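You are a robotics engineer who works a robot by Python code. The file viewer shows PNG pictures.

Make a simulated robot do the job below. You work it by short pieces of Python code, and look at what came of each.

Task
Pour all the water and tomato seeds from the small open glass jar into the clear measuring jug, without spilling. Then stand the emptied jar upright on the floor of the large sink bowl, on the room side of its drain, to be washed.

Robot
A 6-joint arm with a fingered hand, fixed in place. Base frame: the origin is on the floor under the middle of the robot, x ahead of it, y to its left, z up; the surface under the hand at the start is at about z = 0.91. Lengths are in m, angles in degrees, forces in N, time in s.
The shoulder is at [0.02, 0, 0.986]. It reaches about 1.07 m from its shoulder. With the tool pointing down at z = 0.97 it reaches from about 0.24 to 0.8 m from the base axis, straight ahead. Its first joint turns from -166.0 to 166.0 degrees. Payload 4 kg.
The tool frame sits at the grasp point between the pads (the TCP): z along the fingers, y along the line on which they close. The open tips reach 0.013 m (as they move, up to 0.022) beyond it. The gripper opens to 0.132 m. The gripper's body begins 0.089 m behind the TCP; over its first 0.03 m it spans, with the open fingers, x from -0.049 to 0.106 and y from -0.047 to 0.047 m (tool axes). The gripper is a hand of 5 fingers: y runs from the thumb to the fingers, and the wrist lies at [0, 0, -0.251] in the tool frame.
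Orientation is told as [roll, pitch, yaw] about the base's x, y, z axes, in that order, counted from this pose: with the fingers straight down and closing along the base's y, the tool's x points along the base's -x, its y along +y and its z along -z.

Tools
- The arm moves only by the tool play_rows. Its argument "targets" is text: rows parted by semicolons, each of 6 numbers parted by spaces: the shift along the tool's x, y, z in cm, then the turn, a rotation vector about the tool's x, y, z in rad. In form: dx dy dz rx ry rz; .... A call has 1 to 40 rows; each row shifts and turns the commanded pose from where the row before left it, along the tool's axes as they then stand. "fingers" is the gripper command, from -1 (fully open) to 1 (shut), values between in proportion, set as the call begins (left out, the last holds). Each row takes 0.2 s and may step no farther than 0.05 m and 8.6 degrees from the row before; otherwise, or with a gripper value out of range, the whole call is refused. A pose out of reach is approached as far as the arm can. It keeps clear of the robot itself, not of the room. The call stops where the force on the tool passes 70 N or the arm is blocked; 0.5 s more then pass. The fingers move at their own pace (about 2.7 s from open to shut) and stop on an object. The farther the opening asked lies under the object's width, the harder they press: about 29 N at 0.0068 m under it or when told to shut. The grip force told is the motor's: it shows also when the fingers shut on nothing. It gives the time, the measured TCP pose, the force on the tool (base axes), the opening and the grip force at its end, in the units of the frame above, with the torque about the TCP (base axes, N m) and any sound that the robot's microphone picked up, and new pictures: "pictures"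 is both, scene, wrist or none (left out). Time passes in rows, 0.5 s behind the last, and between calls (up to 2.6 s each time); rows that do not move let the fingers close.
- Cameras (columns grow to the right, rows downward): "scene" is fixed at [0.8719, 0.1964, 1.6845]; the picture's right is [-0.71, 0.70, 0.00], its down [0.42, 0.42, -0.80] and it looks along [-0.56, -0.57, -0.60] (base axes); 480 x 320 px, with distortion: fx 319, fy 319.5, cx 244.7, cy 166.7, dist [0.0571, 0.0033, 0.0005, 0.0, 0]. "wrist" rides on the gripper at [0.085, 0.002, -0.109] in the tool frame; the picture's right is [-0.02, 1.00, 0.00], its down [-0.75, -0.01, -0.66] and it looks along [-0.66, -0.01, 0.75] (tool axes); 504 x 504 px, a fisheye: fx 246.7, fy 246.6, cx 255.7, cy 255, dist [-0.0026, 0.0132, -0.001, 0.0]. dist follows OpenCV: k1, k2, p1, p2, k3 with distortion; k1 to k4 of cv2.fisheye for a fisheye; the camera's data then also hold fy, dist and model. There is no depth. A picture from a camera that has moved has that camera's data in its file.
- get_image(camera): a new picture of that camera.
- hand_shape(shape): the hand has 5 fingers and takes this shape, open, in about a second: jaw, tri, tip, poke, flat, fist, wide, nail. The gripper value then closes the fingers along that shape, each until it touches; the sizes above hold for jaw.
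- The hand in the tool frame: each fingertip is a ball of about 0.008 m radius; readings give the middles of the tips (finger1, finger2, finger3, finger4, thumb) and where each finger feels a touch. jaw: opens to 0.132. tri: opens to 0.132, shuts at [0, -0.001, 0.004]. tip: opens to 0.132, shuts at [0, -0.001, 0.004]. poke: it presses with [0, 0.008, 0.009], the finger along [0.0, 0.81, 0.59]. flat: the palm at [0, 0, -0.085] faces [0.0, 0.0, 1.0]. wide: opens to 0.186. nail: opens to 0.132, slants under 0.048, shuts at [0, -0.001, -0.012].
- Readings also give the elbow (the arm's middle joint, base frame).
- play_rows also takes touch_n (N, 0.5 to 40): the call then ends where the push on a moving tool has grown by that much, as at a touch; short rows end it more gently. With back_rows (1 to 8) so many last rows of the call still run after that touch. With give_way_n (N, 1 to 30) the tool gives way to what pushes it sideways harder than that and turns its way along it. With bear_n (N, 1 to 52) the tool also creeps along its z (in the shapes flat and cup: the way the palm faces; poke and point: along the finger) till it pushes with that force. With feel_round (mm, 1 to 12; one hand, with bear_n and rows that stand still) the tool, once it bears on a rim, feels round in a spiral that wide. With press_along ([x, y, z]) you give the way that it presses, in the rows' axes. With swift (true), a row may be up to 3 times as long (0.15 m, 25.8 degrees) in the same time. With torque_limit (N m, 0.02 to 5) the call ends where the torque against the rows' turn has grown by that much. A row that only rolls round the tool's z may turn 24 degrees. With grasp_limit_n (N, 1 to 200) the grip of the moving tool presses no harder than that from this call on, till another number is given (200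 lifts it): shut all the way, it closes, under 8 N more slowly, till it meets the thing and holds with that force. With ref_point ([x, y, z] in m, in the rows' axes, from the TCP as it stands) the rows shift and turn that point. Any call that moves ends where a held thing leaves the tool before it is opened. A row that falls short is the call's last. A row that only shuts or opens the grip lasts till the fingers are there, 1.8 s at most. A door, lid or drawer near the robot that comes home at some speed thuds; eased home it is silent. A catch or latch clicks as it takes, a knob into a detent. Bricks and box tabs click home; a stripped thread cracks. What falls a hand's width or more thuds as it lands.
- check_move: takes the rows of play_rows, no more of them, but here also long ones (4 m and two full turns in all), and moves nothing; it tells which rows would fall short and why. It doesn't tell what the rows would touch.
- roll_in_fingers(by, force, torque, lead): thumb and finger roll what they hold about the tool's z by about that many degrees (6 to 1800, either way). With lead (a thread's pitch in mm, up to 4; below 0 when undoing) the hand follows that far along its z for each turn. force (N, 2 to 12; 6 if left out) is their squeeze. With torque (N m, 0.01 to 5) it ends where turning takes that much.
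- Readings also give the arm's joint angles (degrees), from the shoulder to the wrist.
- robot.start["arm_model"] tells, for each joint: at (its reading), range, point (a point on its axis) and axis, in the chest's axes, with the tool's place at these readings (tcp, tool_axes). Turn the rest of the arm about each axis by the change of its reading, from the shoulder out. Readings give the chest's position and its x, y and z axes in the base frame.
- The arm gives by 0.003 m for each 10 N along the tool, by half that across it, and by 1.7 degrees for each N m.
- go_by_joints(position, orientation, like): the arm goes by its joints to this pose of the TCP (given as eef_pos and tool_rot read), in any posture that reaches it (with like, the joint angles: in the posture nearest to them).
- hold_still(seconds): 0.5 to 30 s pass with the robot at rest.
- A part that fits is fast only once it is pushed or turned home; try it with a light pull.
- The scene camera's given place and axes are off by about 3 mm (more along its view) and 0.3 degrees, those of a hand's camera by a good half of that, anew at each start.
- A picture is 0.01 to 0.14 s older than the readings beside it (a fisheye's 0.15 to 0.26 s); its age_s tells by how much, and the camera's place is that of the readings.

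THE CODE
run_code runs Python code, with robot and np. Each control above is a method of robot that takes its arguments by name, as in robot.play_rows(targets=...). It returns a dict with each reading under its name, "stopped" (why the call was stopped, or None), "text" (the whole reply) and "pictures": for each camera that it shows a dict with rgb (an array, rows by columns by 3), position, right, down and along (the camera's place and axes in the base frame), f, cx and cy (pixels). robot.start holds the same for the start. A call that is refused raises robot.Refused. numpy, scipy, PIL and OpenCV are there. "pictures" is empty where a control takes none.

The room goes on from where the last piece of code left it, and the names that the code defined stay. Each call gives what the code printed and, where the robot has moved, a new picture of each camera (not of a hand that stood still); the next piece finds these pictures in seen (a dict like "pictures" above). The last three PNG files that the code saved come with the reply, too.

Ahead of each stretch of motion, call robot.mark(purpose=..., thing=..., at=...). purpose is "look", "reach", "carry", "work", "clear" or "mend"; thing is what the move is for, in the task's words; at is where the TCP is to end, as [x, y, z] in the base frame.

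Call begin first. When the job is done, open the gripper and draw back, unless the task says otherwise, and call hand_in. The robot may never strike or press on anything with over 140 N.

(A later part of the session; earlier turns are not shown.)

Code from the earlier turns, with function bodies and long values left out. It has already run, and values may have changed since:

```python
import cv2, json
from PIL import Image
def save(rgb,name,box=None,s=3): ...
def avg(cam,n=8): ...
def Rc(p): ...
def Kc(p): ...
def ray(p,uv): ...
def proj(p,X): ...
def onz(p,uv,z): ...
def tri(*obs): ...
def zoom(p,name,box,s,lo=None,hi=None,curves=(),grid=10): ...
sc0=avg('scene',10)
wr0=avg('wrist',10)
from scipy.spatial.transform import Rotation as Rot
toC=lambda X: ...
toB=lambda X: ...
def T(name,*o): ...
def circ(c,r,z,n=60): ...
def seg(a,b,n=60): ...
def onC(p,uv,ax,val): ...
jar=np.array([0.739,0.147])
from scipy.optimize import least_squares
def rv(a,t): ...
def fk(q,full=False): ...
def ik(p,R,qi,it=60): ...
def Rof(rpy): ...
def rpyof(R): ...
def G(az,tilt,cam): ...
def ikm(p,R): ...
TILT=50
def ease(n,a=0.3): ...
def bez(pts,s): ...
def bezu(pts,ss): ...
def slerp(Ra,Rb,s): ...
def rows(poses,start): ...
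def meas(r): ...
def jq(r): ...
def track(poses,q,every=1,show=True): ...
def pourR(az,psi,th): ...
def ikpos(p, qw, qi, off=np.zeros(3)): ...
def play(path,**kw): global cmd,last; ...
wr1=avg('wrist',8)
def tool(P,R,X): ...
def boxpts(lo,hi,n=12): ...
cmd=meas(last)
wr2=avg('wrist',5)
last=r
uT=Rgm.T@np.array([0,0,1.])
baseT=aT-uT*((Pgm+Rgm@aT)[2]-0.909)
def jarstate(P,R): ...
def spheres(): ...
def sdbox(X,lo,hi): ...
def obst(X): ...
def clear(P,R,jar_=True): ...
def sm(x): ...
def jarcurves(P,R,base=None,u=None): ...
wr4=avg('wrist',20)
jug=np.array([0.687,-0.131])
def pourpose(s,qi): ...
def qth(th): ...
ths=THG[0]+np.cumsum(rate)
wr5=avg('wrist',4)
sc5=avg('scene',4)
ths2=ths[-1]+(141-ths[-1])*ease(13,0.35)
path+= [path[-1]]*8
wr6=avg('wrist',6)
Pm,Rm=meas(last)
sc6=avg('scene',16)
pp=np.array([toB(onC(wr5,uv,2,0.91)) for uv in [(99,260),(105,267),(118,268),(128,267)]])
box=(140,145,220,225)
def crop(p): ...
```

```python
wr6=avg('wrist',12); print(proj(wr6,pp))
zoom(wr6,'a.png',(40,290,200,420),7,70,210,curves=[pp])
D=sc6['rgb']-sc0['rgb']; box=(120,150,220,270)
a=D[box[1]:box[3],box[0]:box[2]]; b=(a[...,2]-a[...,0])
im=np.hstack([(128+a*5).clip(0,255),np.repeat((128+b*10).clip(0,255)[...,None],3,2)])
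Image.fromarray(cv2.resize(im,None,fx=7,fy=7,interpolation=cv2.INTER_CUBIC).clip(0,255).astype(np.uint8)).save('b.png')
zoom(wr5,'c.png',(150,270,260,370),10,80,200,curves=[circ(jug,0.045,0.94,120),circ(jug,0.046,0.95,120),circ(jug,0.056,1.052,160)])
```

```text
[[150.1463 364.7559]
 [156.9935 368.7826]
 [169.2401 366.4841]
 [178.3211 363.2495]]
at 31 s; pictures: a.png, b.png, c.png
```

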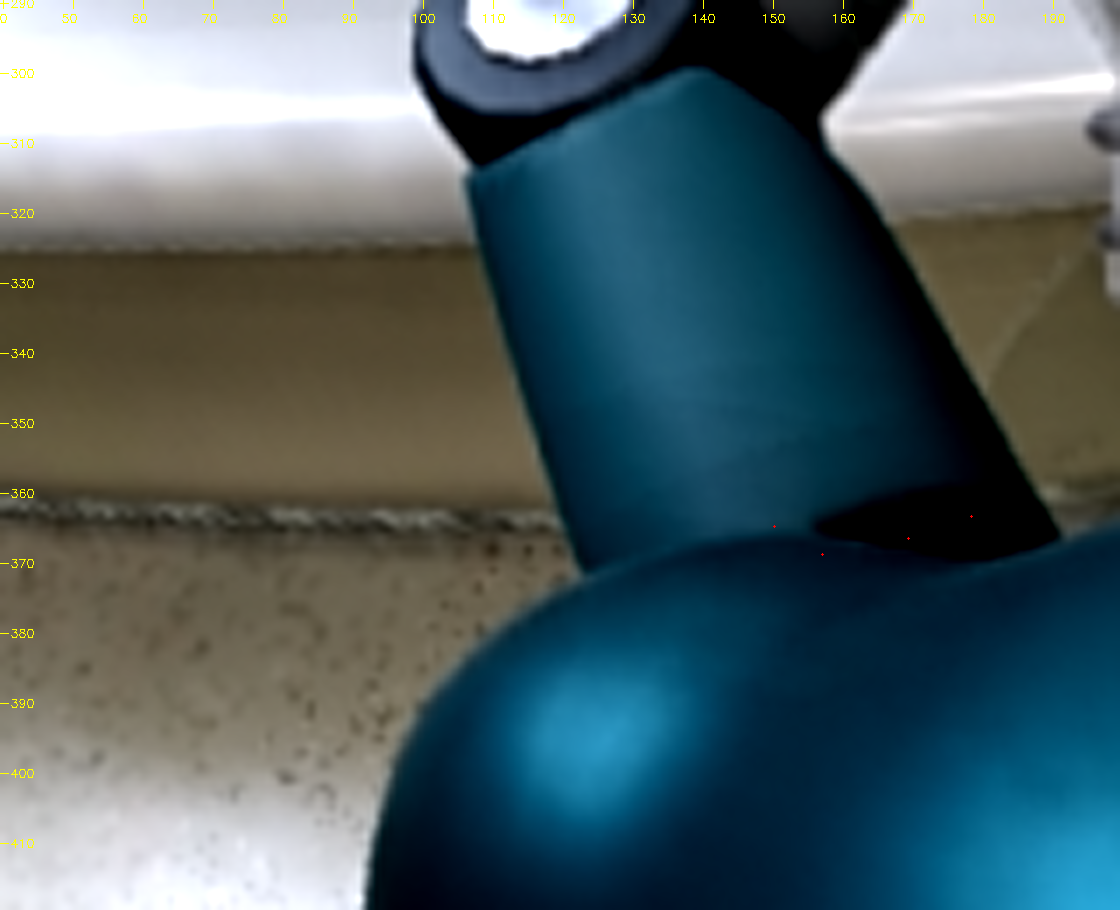

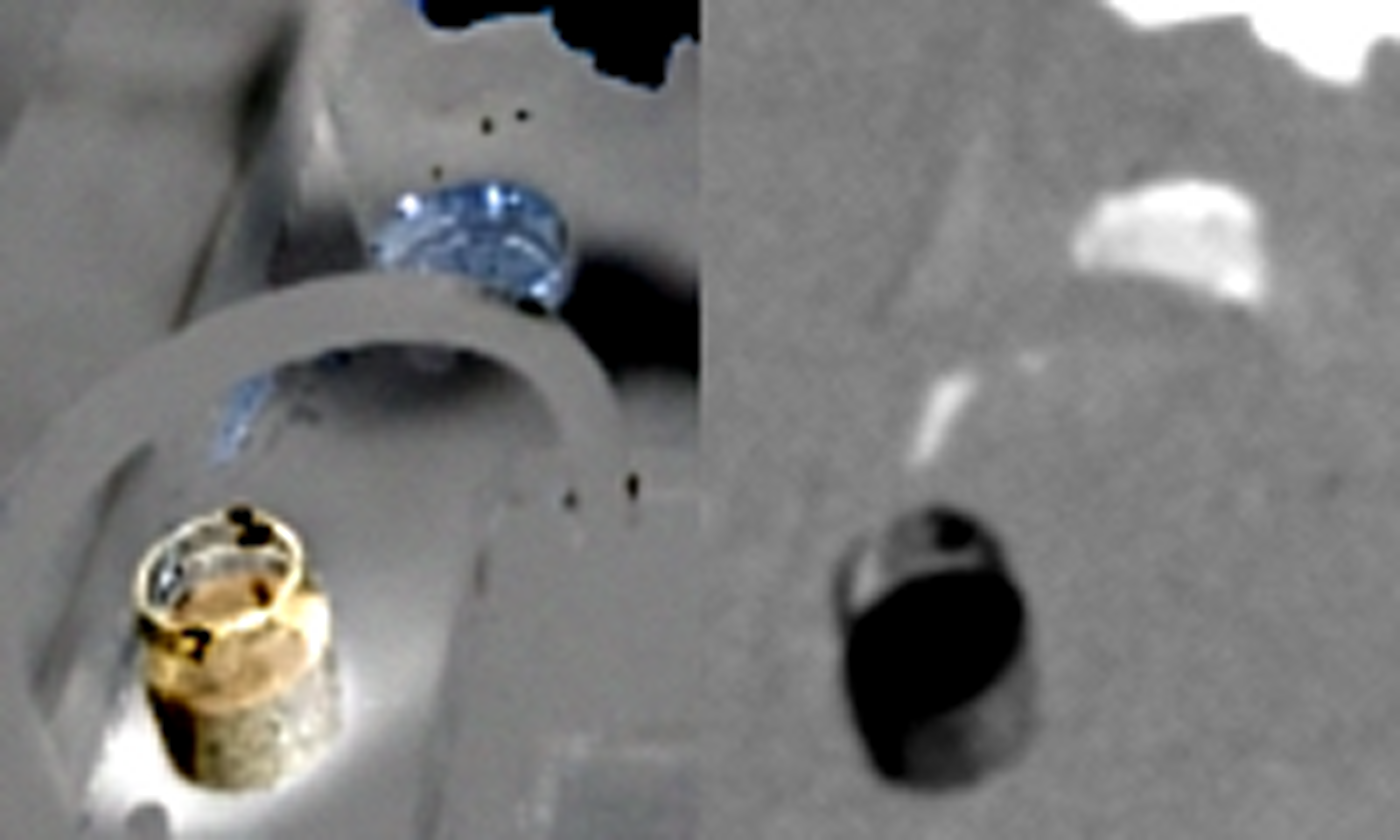

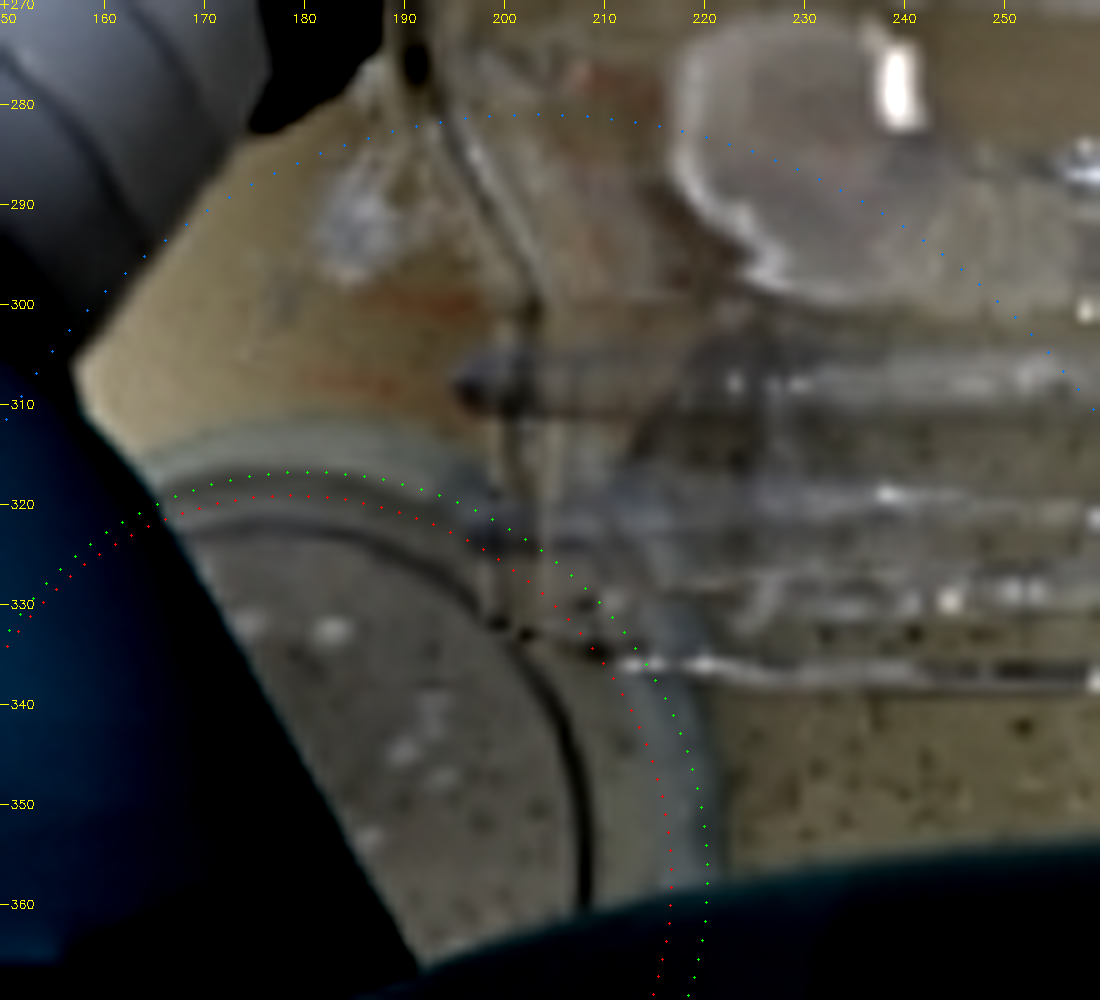

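```python
qc=ik(*cmd,jq(last))[0]
spot=np.array([0.378,0.152]); FZ=0.710
def placepose(az,zbase):
    R=G(az,TILT,-1)
    u=R@uT; ax=np.cross(u,[0,0,1]); R=Rot.from_rotvec(ax).as_matrix()@R
    return toB([*spot,zbase])-R@baseT,R
for az in(-158,-166,-174,-182):
    P,R=placepose(az,FZ); q,e=ik(P,R,[28,48,105,0,60,95]); _,_,pts,_=fk(q,True); print(az,q.round(0),round(e,4),toC(pts[3]).round(3),toC(pts[4]).round(3),clear(P,R))
AZP=-174
Pe,Re=placepose(AZP,FZ+0.025); qe,e=ik(Pe,Re,[28,48,105,0,60,95])
midT=baseT+0.046*uT
m0=toC(cmd[0]+cmd[1]@midT); me=toC(Pe+Re@midT); print(m0,me)
N=40; t=np.arange(1,N+1)/N
kt=[0,.2,.36,.52,.66,.8,1]
KP=np.array([m0,[0.722,-0.128,1.158],[0.655,-0.075,1.165],[0.515,0.05,1.11],[0.41,0.132,1.0],[0.381,0.151,0.875],me])
from scipy.interpolate import CubicSpline
cs=CubicSpline(kt,KP,bc_type='clamped')
w5=np.interp(t,np.arange(0,27)/N,np.r_[0,ease(26,0.3)]); w46=sm((t-0.3)/0.5)
qmid,_=ik(*placepose(AZP,0.93),qe)
path=[];q=qc.copy()
for i in range(N):
    m=toB(cs(t[i])); qup,_=ik(m-Re@midT,Re,qmid) if t[i]>0.6 else (qmid,0)
    qw=np.array([qc[3]+(qup[3]-qc[3])*w46[i],qc[4]+(qup[4]-qc[4])*w5[i],qc[5]+(qup[5]-qc[5])*w46[i]])
    if t[i]<=0.6: qw=np.array([qc[3]+(qmid[3]-qc[3])*w46[i],qc[4]+(qmid[4]-qc[4])*w5[i],qc[5]+(qmid[5]-qc[5])*w46[i]])
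    q=ikpos(m,qw,q,midT); path.append(fk(q)); th,d,lip,low=jarstate(*path[-1]); _,_,pts,_=fk(q,True)
    print(i,q.round(0),round(th),'lip',toC(lip).round(3),'J4',toC(pts[3]).round(2),'J5',toC(pts[4]).round(2),clear(*path[-1]))
txt,mx=rows(path,cmd); print(mx)
```

```text
-158 [ 24.  49. 107.   1.  65.  88.] 0.0 [0.499 0.2   1.021] [0.532 0.212 0.944] {}
-166 [ 27.  49. 107.  -6.  64.  98.] 0.0 [0.508 0.171 1.021] [0.539 0.19  0.944] {}
-174 [ 31.  49. 107. -12.  63. 107.] 0.0 [0.515 0.141 1.02 ] [0.542 0.167 0.944] {}
-182 [ 34.  49. 108. -18.  61. 116.] 0.0 [0.517 0.112 1.018] [0.543 0.144 0.944] {}
[ 0.7014 -0.1334  1.1467] [0.378 0.152 0.781]
0 [ 57.  25. 122.  -0. -67.  87.] 141 lip [ 0.697 -0.132  1.092] J4 [ 0.42 -0.07  1.18] J5 [ 0.46 -0.08  1.1 ] {'Jjug': 38, 'Jhandle': 38, 'Hjug': 31}
1 [ 57.  25. 121.  -0. -66.  87.] 140 lip [ 0.699 -0.133  1.093] J4 [ 0.42 -0.07  1.18] J5 [ 0.46 -0.08  1.11] {'Jjug': 39, 'Jhandle': 39, 'Hjug': 32}
2 [ 57.  24. 120.  -0. -63.  87.] 138 lip [ 0.701 -0.132  1.094] J4 [ 0.42 -0.07  1.19] J5 [ 0.47 -0.08  1.12] {'Jjug': 40, 'Jhandle': 40, 'Hjug': 35}
3 [ 57.  23. 119.  -0. -58.  87.] 136 lip [ 0.703 -0.132  1.096] J4 [ 0.42 -0.07  1.2 ] J5 [ 0.47 -0.08  1.13] {'Jjug': 42, 'Jhandle': 42, 'Hjug': 40}
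4 [ 57.  22. 118.  -0. -52.  87.] 133 lip [ 0.705 -0.131  1.098] J4 [ 0.42 -0.07  1.21] J5 [ 0.47 -0.08  1.15] {'Jjug': 44, 'Jhandle': 44}
5 [ 57.  21. 116.  -0. -45.  87.] 129 lip [ 0.704 -0.129  1.101] J4 [ 0.42 -0.07  1.23] J5 [ 0.48 -0.08  1.16] {}
6 [ 57.  19. 114.  -0. -38.  87.] 124 lip [ 0.702 -0.127  1.105] J4 [ 0.42 -0.07  1.24] J5 [ 0.48 -0.08  1.18] {}
7 [ 56.  18. 112.  -0. -30.  87.] 120 lip [ 0.697 -0.124  1.109] J4 [ 0.42 -0.07  1.26] J5 [ 0.48 -0.08  1.21] {}
8 [ 56.  16. 110.  -0. -22.  87.] 115 lip [ 0.69  -0.119  1.114] J4 [ 0.42 -0.07  1.28] J5 [ 0.48 -0.08  1.23] {}
9 [ 56.  15. 109.  -0. -14.  87.] 111 lip [ 0.68  -0.114  1.119] J4 [ 0.41 -0.06  1.3 ] J5 [ 0.48 -0.08  1.25] {}
10 [ 55.  14. 107.  -0.  -6.  87.] 106 lip [ 0.668 -0.107  1.124] J4 [ 0.41 -0.06  1.31] J5 [ 0.48 -0.07  1.27] {}
11 [ 55.  12. 105.  -0.   2.  87.] 101 lip [ 0.653 -0.098  1.128] J4 [ 0.41 -0.05  1.33] J5 [ 0.48 -0.07  1.29] {}
12 [ 55.  11. 104.  -0.  10.  88.] 96 lip [ 0.636 -0.088  1.132] J4 [ 0.4  -0.05  1.35] J5 [ 0.48 -0.06  1.31] {}
13 [ 54.  10. 102.  -2.  18.  89.] 90 lip [ 0.617 -0.075  1.136] J4 [ 0.4  -0.05  1.36] J5 [ 0.47 -0.06  1.33] {}
14 [ 54.   9. 101.  -3.  26.  91.] 85 lip [ 0.596 -0.06   1.138] J4 [ 0.39 -0.05  1.37] J5 [ 0.47 -0.05  1.34] {}
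15 [54.  9. 99. -6. 34. 94.] 79 lip [ 0.573 -0.043  1.138] J4 [ 0.39 -0.04  1.38] J5 [ 0.47 -0.05  1.36] {}
16 [53.  9. 98. -9. 42. 97.] 72 lip [ 0.549 -0.025  1.138] J4 [ 0.39 -0.04  1.39] J5 [ 0.47 -0.04  1.37] {}
17 [ 53.   9.  96. -12.  50. 100.] 65 lip [ 0.525 -0.006  1.137] J4 [ 0.4  -0.04  1.39] J5 [ 0.48 -0.03  1.37] {}
18 [ 52.  10.  95. -16.  58. 104.] 57 lip [0.502 0.013 1.134] J4 [ 0.41 -0.03  1.39] J5 [ 0.49 -0.02  1.37] {}
19 [ 50.  12.  93. -20.  65. 109.] 49 lip [0.479 0.032 1.129] J4 [ 0.42 -0.02  1.39] J5 [0.5  0.   1.37] {}
20 [ 48.  14.  92. -24.  72. 113.] 41 lip [0.458 0.05  1.122] J4 [ 0.44 -0.01  1.38] J5 [0.51 0.02 1.36] {}
21 [ 46.  17.  92. -28.  78. 118.] 33 lip [0.438 0.067 1.113] J4 [0.46 0.01 1.36] J5 [0.53 0.05 1.34] {}
22 [ 44.  19.  92. -32.  82. 122.] 25 lip [0.42  0.083 1.101] J4 [0.47 0.03 1.34] J5 [0.54 0.07 1.31] {}
23 [ 41.  22.  93. -37.  85. 127.] 19 lip [0.404 0.098 1.086] J4 [0.49 0.04 1.31] J5 [0.54 0.1  1.28] {}
24 [ 29.  31.  89.  24. 102.  71.] 0 lip [0.453 0.099 1.077] J4 [0.52 0.16 1.26] J5 [0.59 0.14 1.22] {}
25 [ 36.  29.  94. -41.  92. 129.] 5 lip [0.381 0.124 1.052] J4 [0.52 0.09 1.25] J5 [0.56 0.16 1.21] {}
26 [ 38.  35.  92. -71.  91. 159.] 2 lip [0.373 0.127 1.031] J4 [0.55 0.08 1.2 ] J5 [0.56 0.16 1.18] {}
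27 [ 36.  33.  98. -45.  88. 136.] 0 lip [0.371 0.124 1.009] J4 [0.52 0.1  1.19] J5 [0.56 0.16 1.15] {}
28 [ 34.  33. 101. -32.  84. 125.] 0 lip [0.364 0.129 0.986] J4 [0.51 0.11 1.18] J5 [0.55 0.16 1.13] {}
29 [ 33.  34. 103. -26.  81. 120.] 0 lip [0.36  0.132 0.964] J4 [0.51 0.12 1.16] J5 [0.55 0.16 1.11] {}
30 [ 32.  36. 105. -23.  78. 117.] 0 lip [0.358 0.133 0.942] J4 [0.51 0.12 1.14] J5 [0.55 0.17 1.08] {}
31 [ 32.  37. 106. -20.  76. 115.] 0 lip [0.411 0.148 0.921] J4 [0.51 0.13 1.13] J5 [0.55 0.17 1.06] {}
32 [ 32.  39. 107. -18.  74. 113.] 0 lip [0.379 0.181 0.901] J4 [0.51 0.13 1.11] J5 [0.54 0.17 1.04] {}
33 [ 31.  41. 107. -17.  71. 111.] 0 lip [0.405 0.167 0.883] J4 [0.51 0.13 1.09] J5 [0.54 0.17 1.03] {}
34 [ 31.  42. 107. -15.  70. 110.] 0 lip [0.402 0.17  0.867] J4 [0.51 0.14 1.08] J5 [0.54 0.17 1.01] {}
35 [ 31.  44. 107. -15.  68. 109.] 0 lip [0.399 0.174 0.854] J4 [0.51 0.14 1.07] J5 [0.54 0.17 1.  ] {}
36 [ 31.  45. 108. -14.  67. 109.] 0 lip [0.39  0.179 0.842] J4 [0.51 0.14 1.06] J5 [0.54 0.17 0.98] {}
37 [ 31.  46. 108. -14.  66. 109.] 0 lip [0.369 0.18  0.834] J4 [0.51 0.14 1.05] J5 [0.54 0.17 0.98] {}
38 [ 31.  46. 108. -13.  66. 108.] 0 lip [0.357 0.173 0.829] J4 [0.51 0.14 1.04] J5 [0.54 0.17 0.97] {}
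39 [ 31.  46. 108. -13.  65. 108.] 0 lip [0.355 0.17  0.827] J4 [0.51 0.14 1.04] J5 [0.54 0.17 0.97] {}
[np.float64(3.4138750034391254), np.float64(20.349357084091697)]
at 31 s; pictures: none, as the robot has not moved
```

```python
AZP=-166
Pe,Re=placepose(AZP,FZ+0.022); qe,e=ik(Pe,Re,[28,48,105,0,60,95]); me=toC(Pe+Re@midT)
kt=[0,.22,.38,.53,.67,.81,1]
KP=np.array([m0,[0.728,-0.132,1.152],[0.672,-0.092,1.155],[0.535,0.025,1.11],[0.42,0.122,0.995],[0.383,0.150,0.865],me])
cs=CubicSpline(kt,KP,bc_type='clamped')
w5=np.interp(t,np.arange(0,27)/N,np.r_[0,ease(26,0.35)]); w46=sm((t-0.4)/0.55)
path=[];q=qc.copy()
for i in range(N):
    qw=np.array([qc[3]+(qe[3]-qc[3])*w46[i],qc[4]+(qe[4]-qc[4])*w5[i],qc[5]+(qe[5]-qc[5])*w46[i]])
    q=ikpos(toB(cs(t[i])),qw,q,midT); path.append(fk(q)); th,d,lip,low=jarstate(*path[-1]); _,_,pts,_=fk(q,True)
    if i%2: print(i,q.round(0),round(th),'lip',toC(lip).round(3),'J4',toC(pts[3]).round(2),'J5',toC(pts[4]).round(2),clear(*path[-1]))
txt,mx=rows(path,cmd); print(mx); print(robot.check_move(targets=txt)['text'])
print(onC(sc0,(299,256),2,.712),onC(sc0,(308,318),2,.712),onC(sc0,(199,256),2,.712),onC(wr0,(366,172),2,.712),onC(wr0,(350,220),2,.712))
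zoom(sc6,'a.png',(160,200,350,320),6,curves=[circ(spot,0.036,FZ)],grid=20)
```

```text
1 [ 57.  25. 121.  -0. -66.  87.] 140 lip [ 0.699 -0.133  1.092] J4 [ 0.42 -0.07  1.18] J5 [ 0.46 -0.08  1.11] {'Jjug': 38, 'Jhandle': 38, 'Hjug': 32}
3 [ 57.  24. 120.  -0. -60.  87.] 137 lip [ 0.704 -0.133  1.094] J4 [ 0.42 -0.07  1.19] J5 [ 0.47 -0.08  1.12] {'Jjug': 39, 'Jhandle': 39, 'Hjug': 36}
5 [ 57.  22. 117.  -0. -50.  87.] 131 lip [ 0.708 -0.132  1.096] J4 [ 0.42 -0.07  1.21] J5 [ 0.48 -0.08  1.15] {'Jjug': 42, 'Jhandle': 42}
7 [ 57.  20. 113.  -0. -37.  87.] 124 lip [ 0.707 -0.129  1.1  ] J4 [ 0.42 -0.07  1.24] J5 [ 0.48 -0.08  1.18] {}
9 [ 56.  18. 110.  -0. -22.  87.] 115 lip [ 0.697 -0.125  1.107] J4 [ 0.42 -0.07  1.27] J5 [ 0.49 -0.08  1.22] {}
11 [ 56.  15. 106.  -0.  -8.  87.] 107 lip [ 0.678 -0.116  1.114] J4 [ 0.42 -0.07  1.3 ] J5 [ 0.49 -0.08  1.26] {}
13 [ 55.  13. 103.  -0.   7.  87.] 97 lip [ 0.65  -0.1    1.121] J4 [ 0.41 -0.06  1.33] J5 [ 0.49 -0.07  1.3 ] {}
15 [ 53.  11. 101.  -0.  21.  87.] 87 lip [ 0.61  -0.074  1.125] J4 [ 0.4  -0.04  1.36] J5 [ 0.48 -0.05  1.33] {}
17 [ 51.   9. 100.  -0.  36.  87.] 76 lip [ 0.562 -0.039  1.126] J4 [ 0.39 -0.02  1.38] J5 [ 0.47 -0.03  1.35] {}
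19 [ 47.   8. 100.  -1.  49.  88.] 63 lip [ 0.51  -0.001  1.119] J4 [0.39 0.   1.38] J5 [ 0.47 -0.    1.36] {}
21 [ 42.   9. 101.  -1.  59.  89.] 51 lip [0.461 0.038 1.103] J4 [0.39 0.03 1.37] J5 [0.47 0.04 1.34] {}
23 [ 38.  11. 104.  -2.  65.  91.] 40 lip [0.418 0.073 1.075] J4 [0.4  0.06 1.35] J5 [0.47 0.08 1.31] {}
25 [ 33.  14. 108.  -3.  66.  92.] 32 lip [0.384 0.101 1.038] J4 [0.41 0.1  1.31] J5 [0.47 0.12 1.26] {}
27 [ 30.  19. 111.  -4.  66.  94.] 24 lip [0.362 0.12  0.996] J4 [0.42 0.12 1.26] J5 [0.48 0.15 1.2 ] {}
29 [ 28.  25. 112.  -4.  66.  95.] 17 lip [0.351 0.131 0.953] J4 [0.44 0.14 1.21] J5 [0.49 0.17 1.15] {}
31 [ 28.  32. 111.  -5.  66.  96.] 11 lip [0.348 0.137 0.913] J4 [0.46 0.16 1.16] J5 [0.51 0.18 1.09] {}
33 [ 27.  38. 110.  -6.  66.  97.] 6 lip [0.348 0.14  0.877] J4 [0.48 0.16 1.11] J5 [0.52 0.18 1.04] {}
35 [ 27.  43. 109.  -6.  66.  98.] 3 lip [0.348 0.142 0.849] J4 [0.5  0.17 1.07] J5 [0.53 0.19 1.  ] {}
37 [ 27.  46. 107.  -6.  66.  98.] 1 lip [0.349 0.143 0.831] J4 [0.5  0.17 1.05] J5 [0.54 0.19 0.98] {}
39 [ 27.  47. 107.  -6.  66.  98.] 0 lip [0.376 0.181 0.824] J4 [0.51 0.17 1.04] J5 [0.54 0.19 0.97] {}
[np.float64(3.62233113843026), np.float64(6.471044985690413)]
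every row is in reach
fingertips at the last pose, as now bent (base frame): [[0.379, -0.2, 0.747], [0.359, -0.2, 0.761], [0.343, -0.19, 0.777], [0.333, -0.173, 0.792], [0.396, -0.124, 0.771]]
[0.2812 0.0006 0.712 ] [0.2848 0.2308 0.712 ] [0.6506 0.0028 0.712 ] [0.2831 0.1809 0.712 ] [0.4269 0.2952 0.712 ]
at 31 s; pictures: scene, wrist, a.png
```

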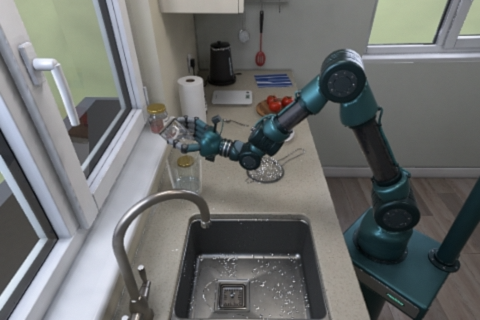

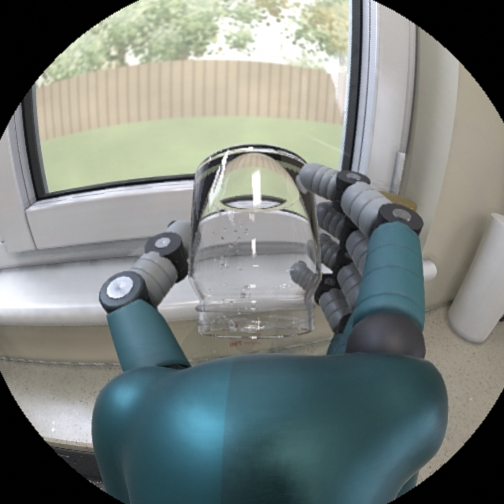

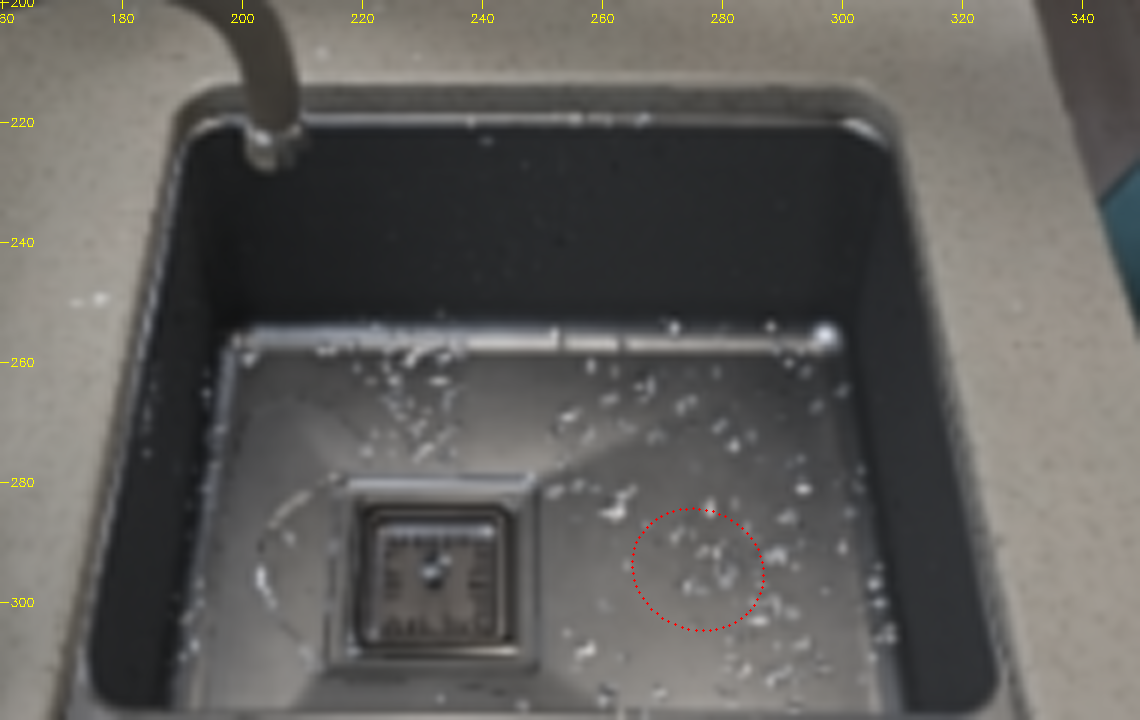

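```python
Pf,Rf=placepose(AZP,FZ)
robot.mark(purpose='carry',thing='emptied jar to the floor of the large sink bowl, room side of the drain',at=[float(v) for v in Pf])
r=play(path)
wr7=avg('wrist',8); sc7=avg('scene',10)
Pm,Rm=meas(last); print(jarstate(Pm,Rm)[0],toC(Pm+Rm@baseT))
zoom(wr7,'a.png',(130,100,390,380),4,curves=jarcurves(Pm,Rm),grid=20)
zoom(sc7,'c.png',(130,130,350,320),5.5,grid=20)
```

```text
clock: 39.0
eef_pos: [0.3738, -0.1618, 0.7729]
tool_rot: [-0.3, -39.7, 149.1]
force: [-0.2, -0.6, -0.9]
torque: [0.0, 0.0, 0.0]
opening: 0.06
gripper_force: 28.6
shape: jaw
fingertips: [[0.0345, 0.0303, 0.0047], [0.0125, 0.0402, 0.0043], [-0.0118, 0.0403, 0.0049], [-0.036, 0.0305, 0.0054], [-0.0005, -0.0445, 0.003]]
touch: [[0.0315, 0.0265, 0.0093], [0.01, 0.0344, 0.0059], [-0.0113, 0.0347, 0.0052], [-0.0307, 0.0274, 0.0021], [0.0002, -0.037, 0.0028]]
joint angles: [27.5, 46.5, 0.0, 107.6, -6.0, 65.5, 98.1]
elbow: [0.3375, -0.1657, 1.2668]
joints allow a turn about the tool's z of: [70.0, -270.0]
chest position: [-0.0001, -0.0001, 0.9853]
chest axes: [[1.0, 0.0, 0.0], [0.0, 1.0, 0.0], [0.0, 0.0, 1.0]]
C pos [0.3787 0.1499 0.7729] err mm [-2.  -1.7 -1.6] rot err [-0.39 -0.35 -0.09]
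0.5229788346572692 [0.3764 0.1503 0.7304]
at 39 s; pictures: scene, wrist, a.png, c.png
```

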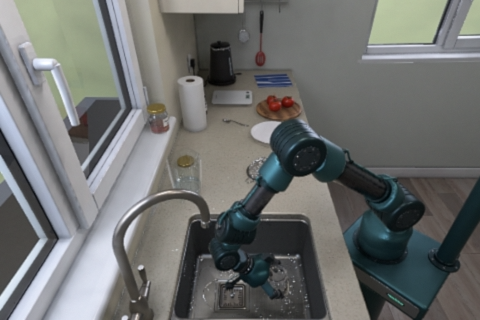

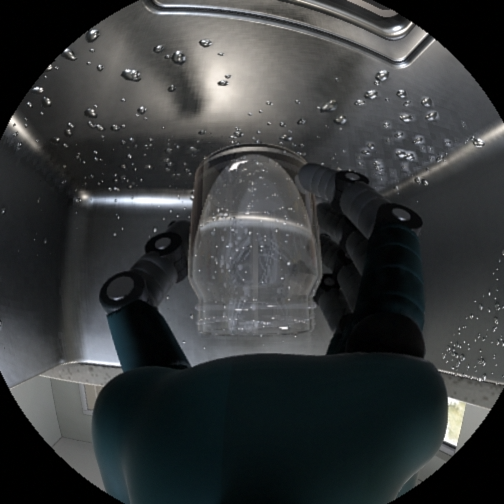

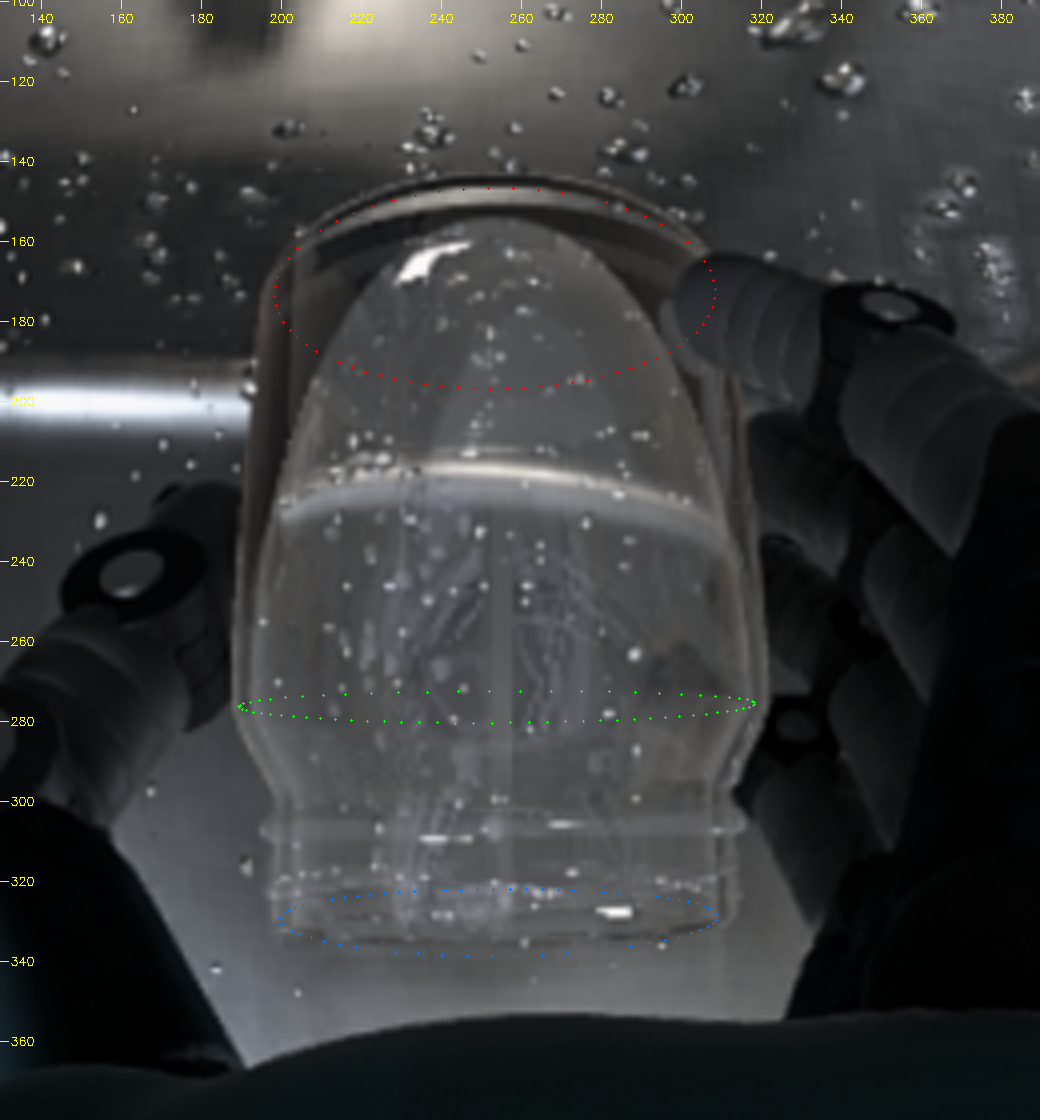

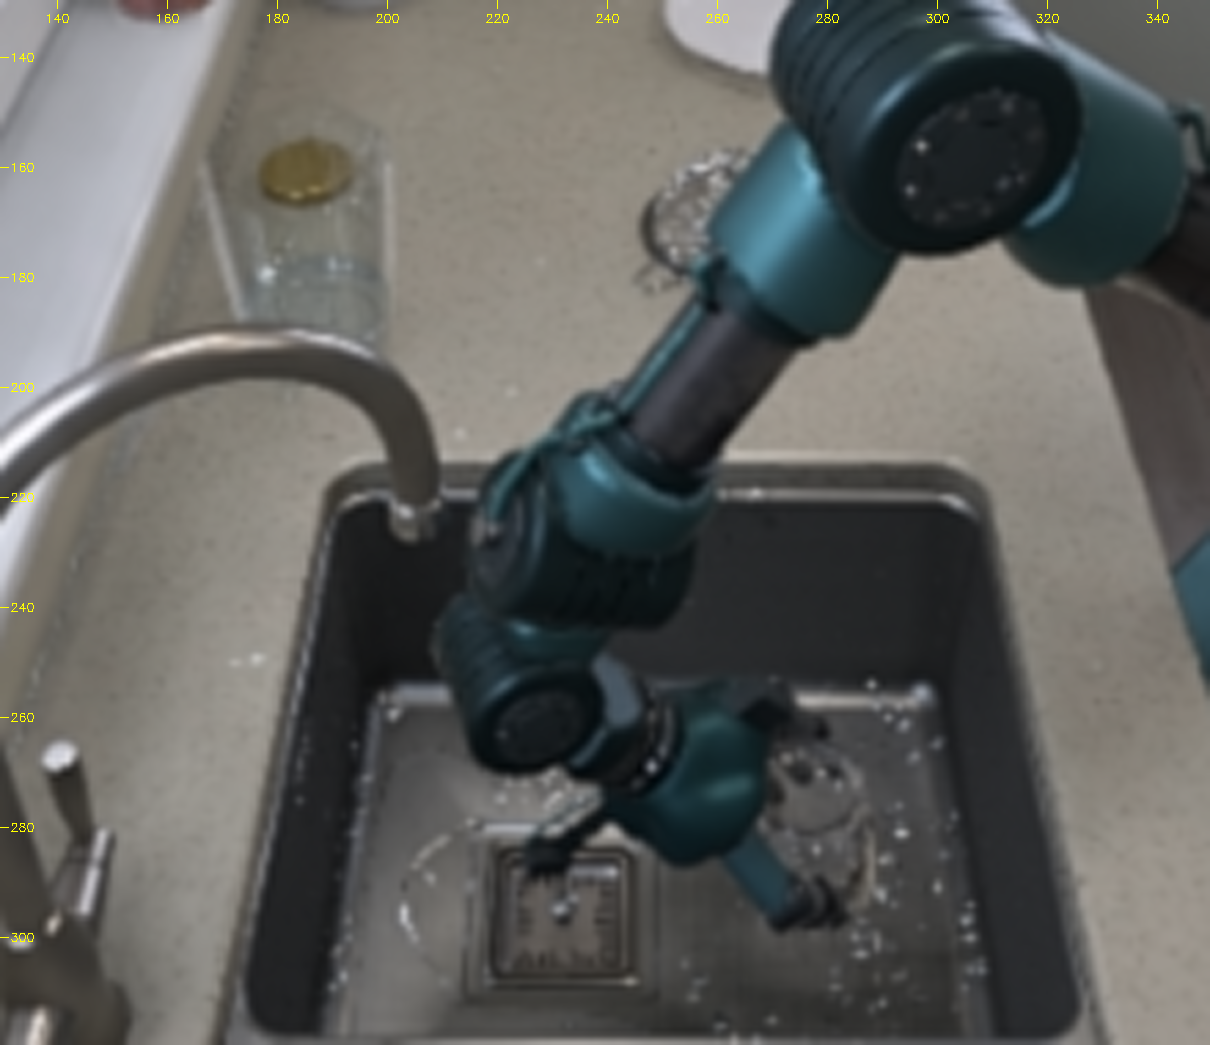

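```python
zoom(wr2,'a.png',(180,135,335,345),6,70,170,grid=10)
zoom(wr7,'b.png',(180,135,335,345),6,20,130,grid=10)
```

```text
at 39 s; pictures: a.png, b.png
```

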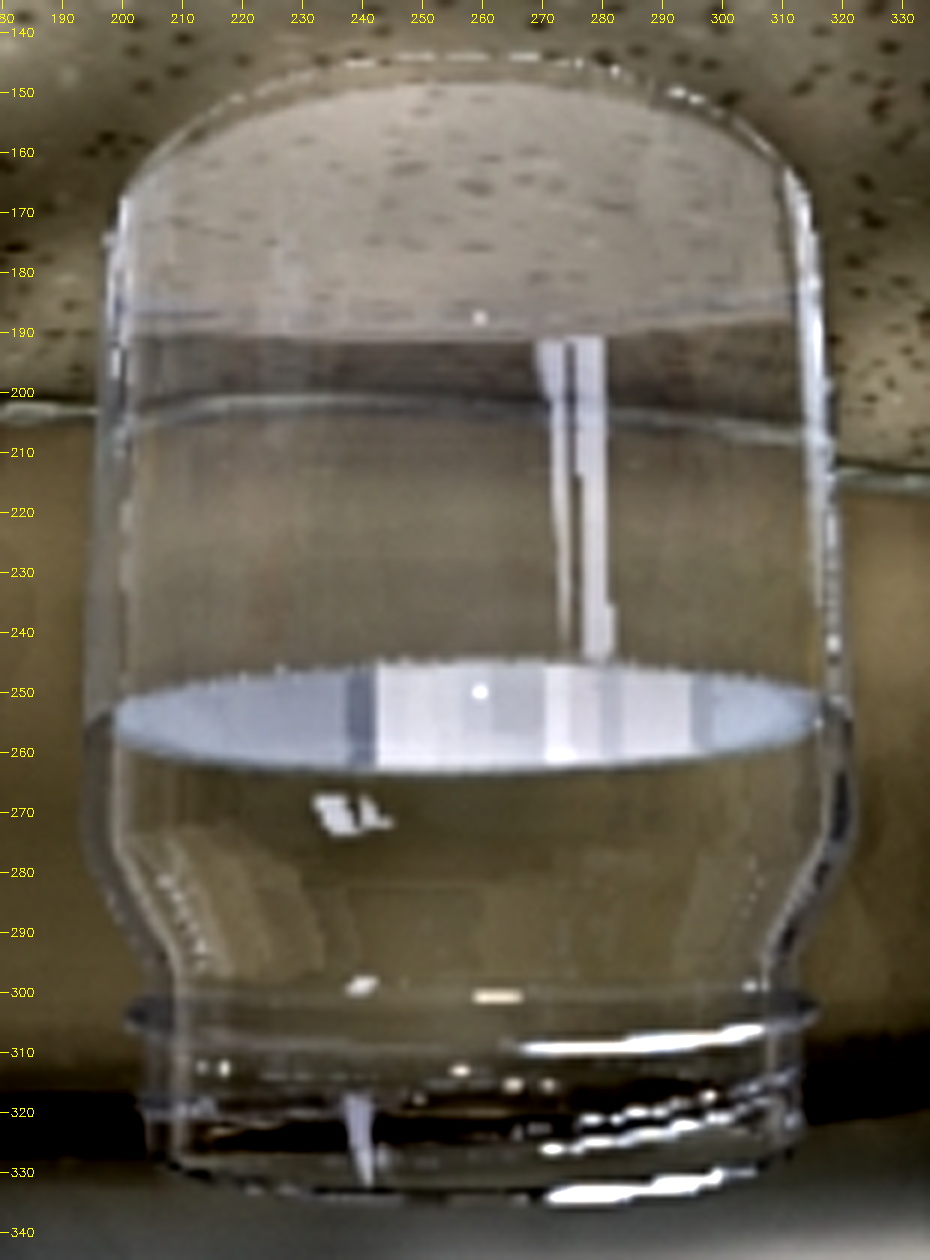

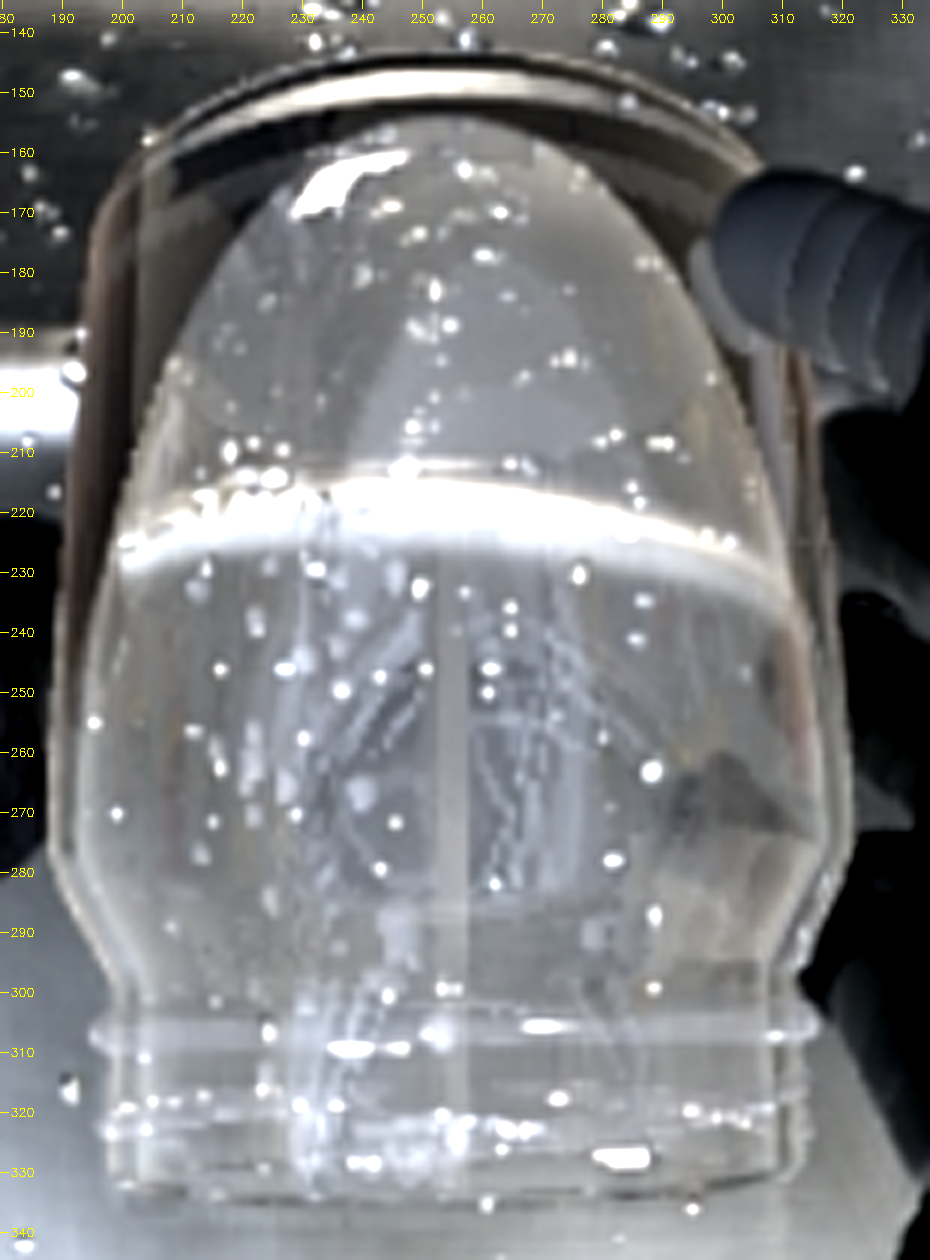

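```python
def fitax(p,pts,bead,z0,x0,rb=None):
    def dist(c,uv):
        a=np.array([c[0],c[1],z0]); u=np.array([c[2],c[3],1]); d=toC(ray(p,uv)); n=np.cross(u,d); return abs((toC(p['position'])-a)@n)/np.linalg.norm(n)
    f=least_squares(lambda c:[1000*(dist(c,uv)-0.036) for uv in pts]+([1000*(dist(c,uv)-rb) for uv in bead] if rb else []),[*x0,0,0])
    return f.x,f.fun.round(2),[dist(f.x,uv) for uv in bead]
p2=[(197.3,180),(195.5,210),(193.8,240),(193.5,270),(316.8,180),(318.8,210),(320.8,240),(322,270)]
p7=[(194.2,180),(191.5,210),(189,240),(187.5,270),(316.3,210),(319.5,240),(321.7,270)]
a2=fitax(wr2,p2,[(200.7,303.5),(316,302)],0.91,jar); print(a2,np.degrees(a2[0][2:]))
a7=fitax(wr7,p7,[(194.5,307.5),(316.5,305.5)],0.73,spot,np.mean(a2[2])); print(a7,np.degrees(a7[0][2:]))
```

```text
(array([0.7377, 0.1475, 0.0309, 0.0082]), array([-0.  , -0.07,  0.15, -0.08,  0.09, -0.14, -0.  ,  0.05]), [np.float64(0.03194792400707312), np.float64(0.032508169042577334)]) [1.768  0.4721]
(array([0.3759, 0.1502, 0.084 , 0.0112]), array([-0.04, -0.08,  0.12,  0.14, -0.02,  0.06, -0.05, -0.15,  0.01]), [np.float64(0.03207524209737212), np.float64(0.03223378703932541)]) [4.8154 0.6426]
at 39 s; pictures: none, as the robot has not moved
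```

```python
h=toB([np.cos(np.radians(AZP)),np.sin(np.radians(AZP)),0]); axr=np.cross([0,0,1],h)
b0=cmd[0]+cmd[1]@baseT; path=[]
for dz,a in [(.003,1.5),(.007,3.5),(.011,5),(.015,5),(.018,5),(.021,5),(.023,5),(.025,5),(.027,5),(.029,5),(.031,5),(.033,5)]:
    R=rv(axr,np.radians(a))@cmd[1]; path.append((b0-[0,0,dz]-R@baseT,R))
print(robot.check_move(targets=rows(path,cmd)[0])['text'])
robot.mark(purpose='carry',thing='stand the emptied jar on the sink floor',at=[float(v) for v in path[6][0]])
r=play(path,touch_n=3)
Pm,Rm=meas(last); print('base',toC(Pm+Rm@baseT))
wr8=avg('wrist',6)
zoom(wr8,'a.png',(130,100,390,380),4,10,150,grid=20)
```

```text
every row is in reach
fingertips at the last pose, as now bent (base frame): [[0.378, -0.199, 0.716], [0.357, -0.198, 0.729], [0.34, -0.188, 0.743], [0.329, -0.17, 0.756], [0.393, -0.122, 0.738]]
clock: 41.5
eef_pos: [0.371, -0.1593, 0.748]
tool_rot: [-0.3, -35.2, 149.0]
force: [-0.3, 0.9, -0.1]
torque: [-0.05, 0.02, 0.03]
opening: 0.06
gripper_force: 28.9
shape: jaw
fingertips: [[0.0345, 0.0303, 0.0047], [0.0125, 0.0402, 0.0043], [-0.0118, 0.0403, 0.0049], [-0.036, 0.0305, 0.0054], [-0.0005, -0.0445, 0.003]]
touch: [[0.0309, 0.0271, 0.0106], [0.0101, 0.0348, 0.006], [-0.0116, 0.0343, 0.0039], [-0.0317, 0.0266, 0.0011], [0.0007, -0.0376, 0.004]]
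joint angles: [27.1, 46.5, 0.0, 111.3, -4.6, 57.2, 96.9]
elbow: [0.3384, -0.1633, 1.2682]
joints allow a turn about the tool's z of: [70.0, -270.0]
chest position: [-0.0001, -0.0001, 0.9853]
chest axes: [[1.0, 0.0, 0.0], [0.0, 1.0, 0.0], [0.0, 0.0, 1.0]]
stopped in row 10: the force on the tool changed by as much as was asked; the commanded pose now lies on the row's line, as far along as the tool got
C pos [0.375  0.1497 0.748 ] err mm [-2.2 -1.   6.4] rot err [-0.12  0.07 -0.21]
base [0.3759 0.1509 0.7054]
at 41 s; pictures: scene, wrist, a.png
```

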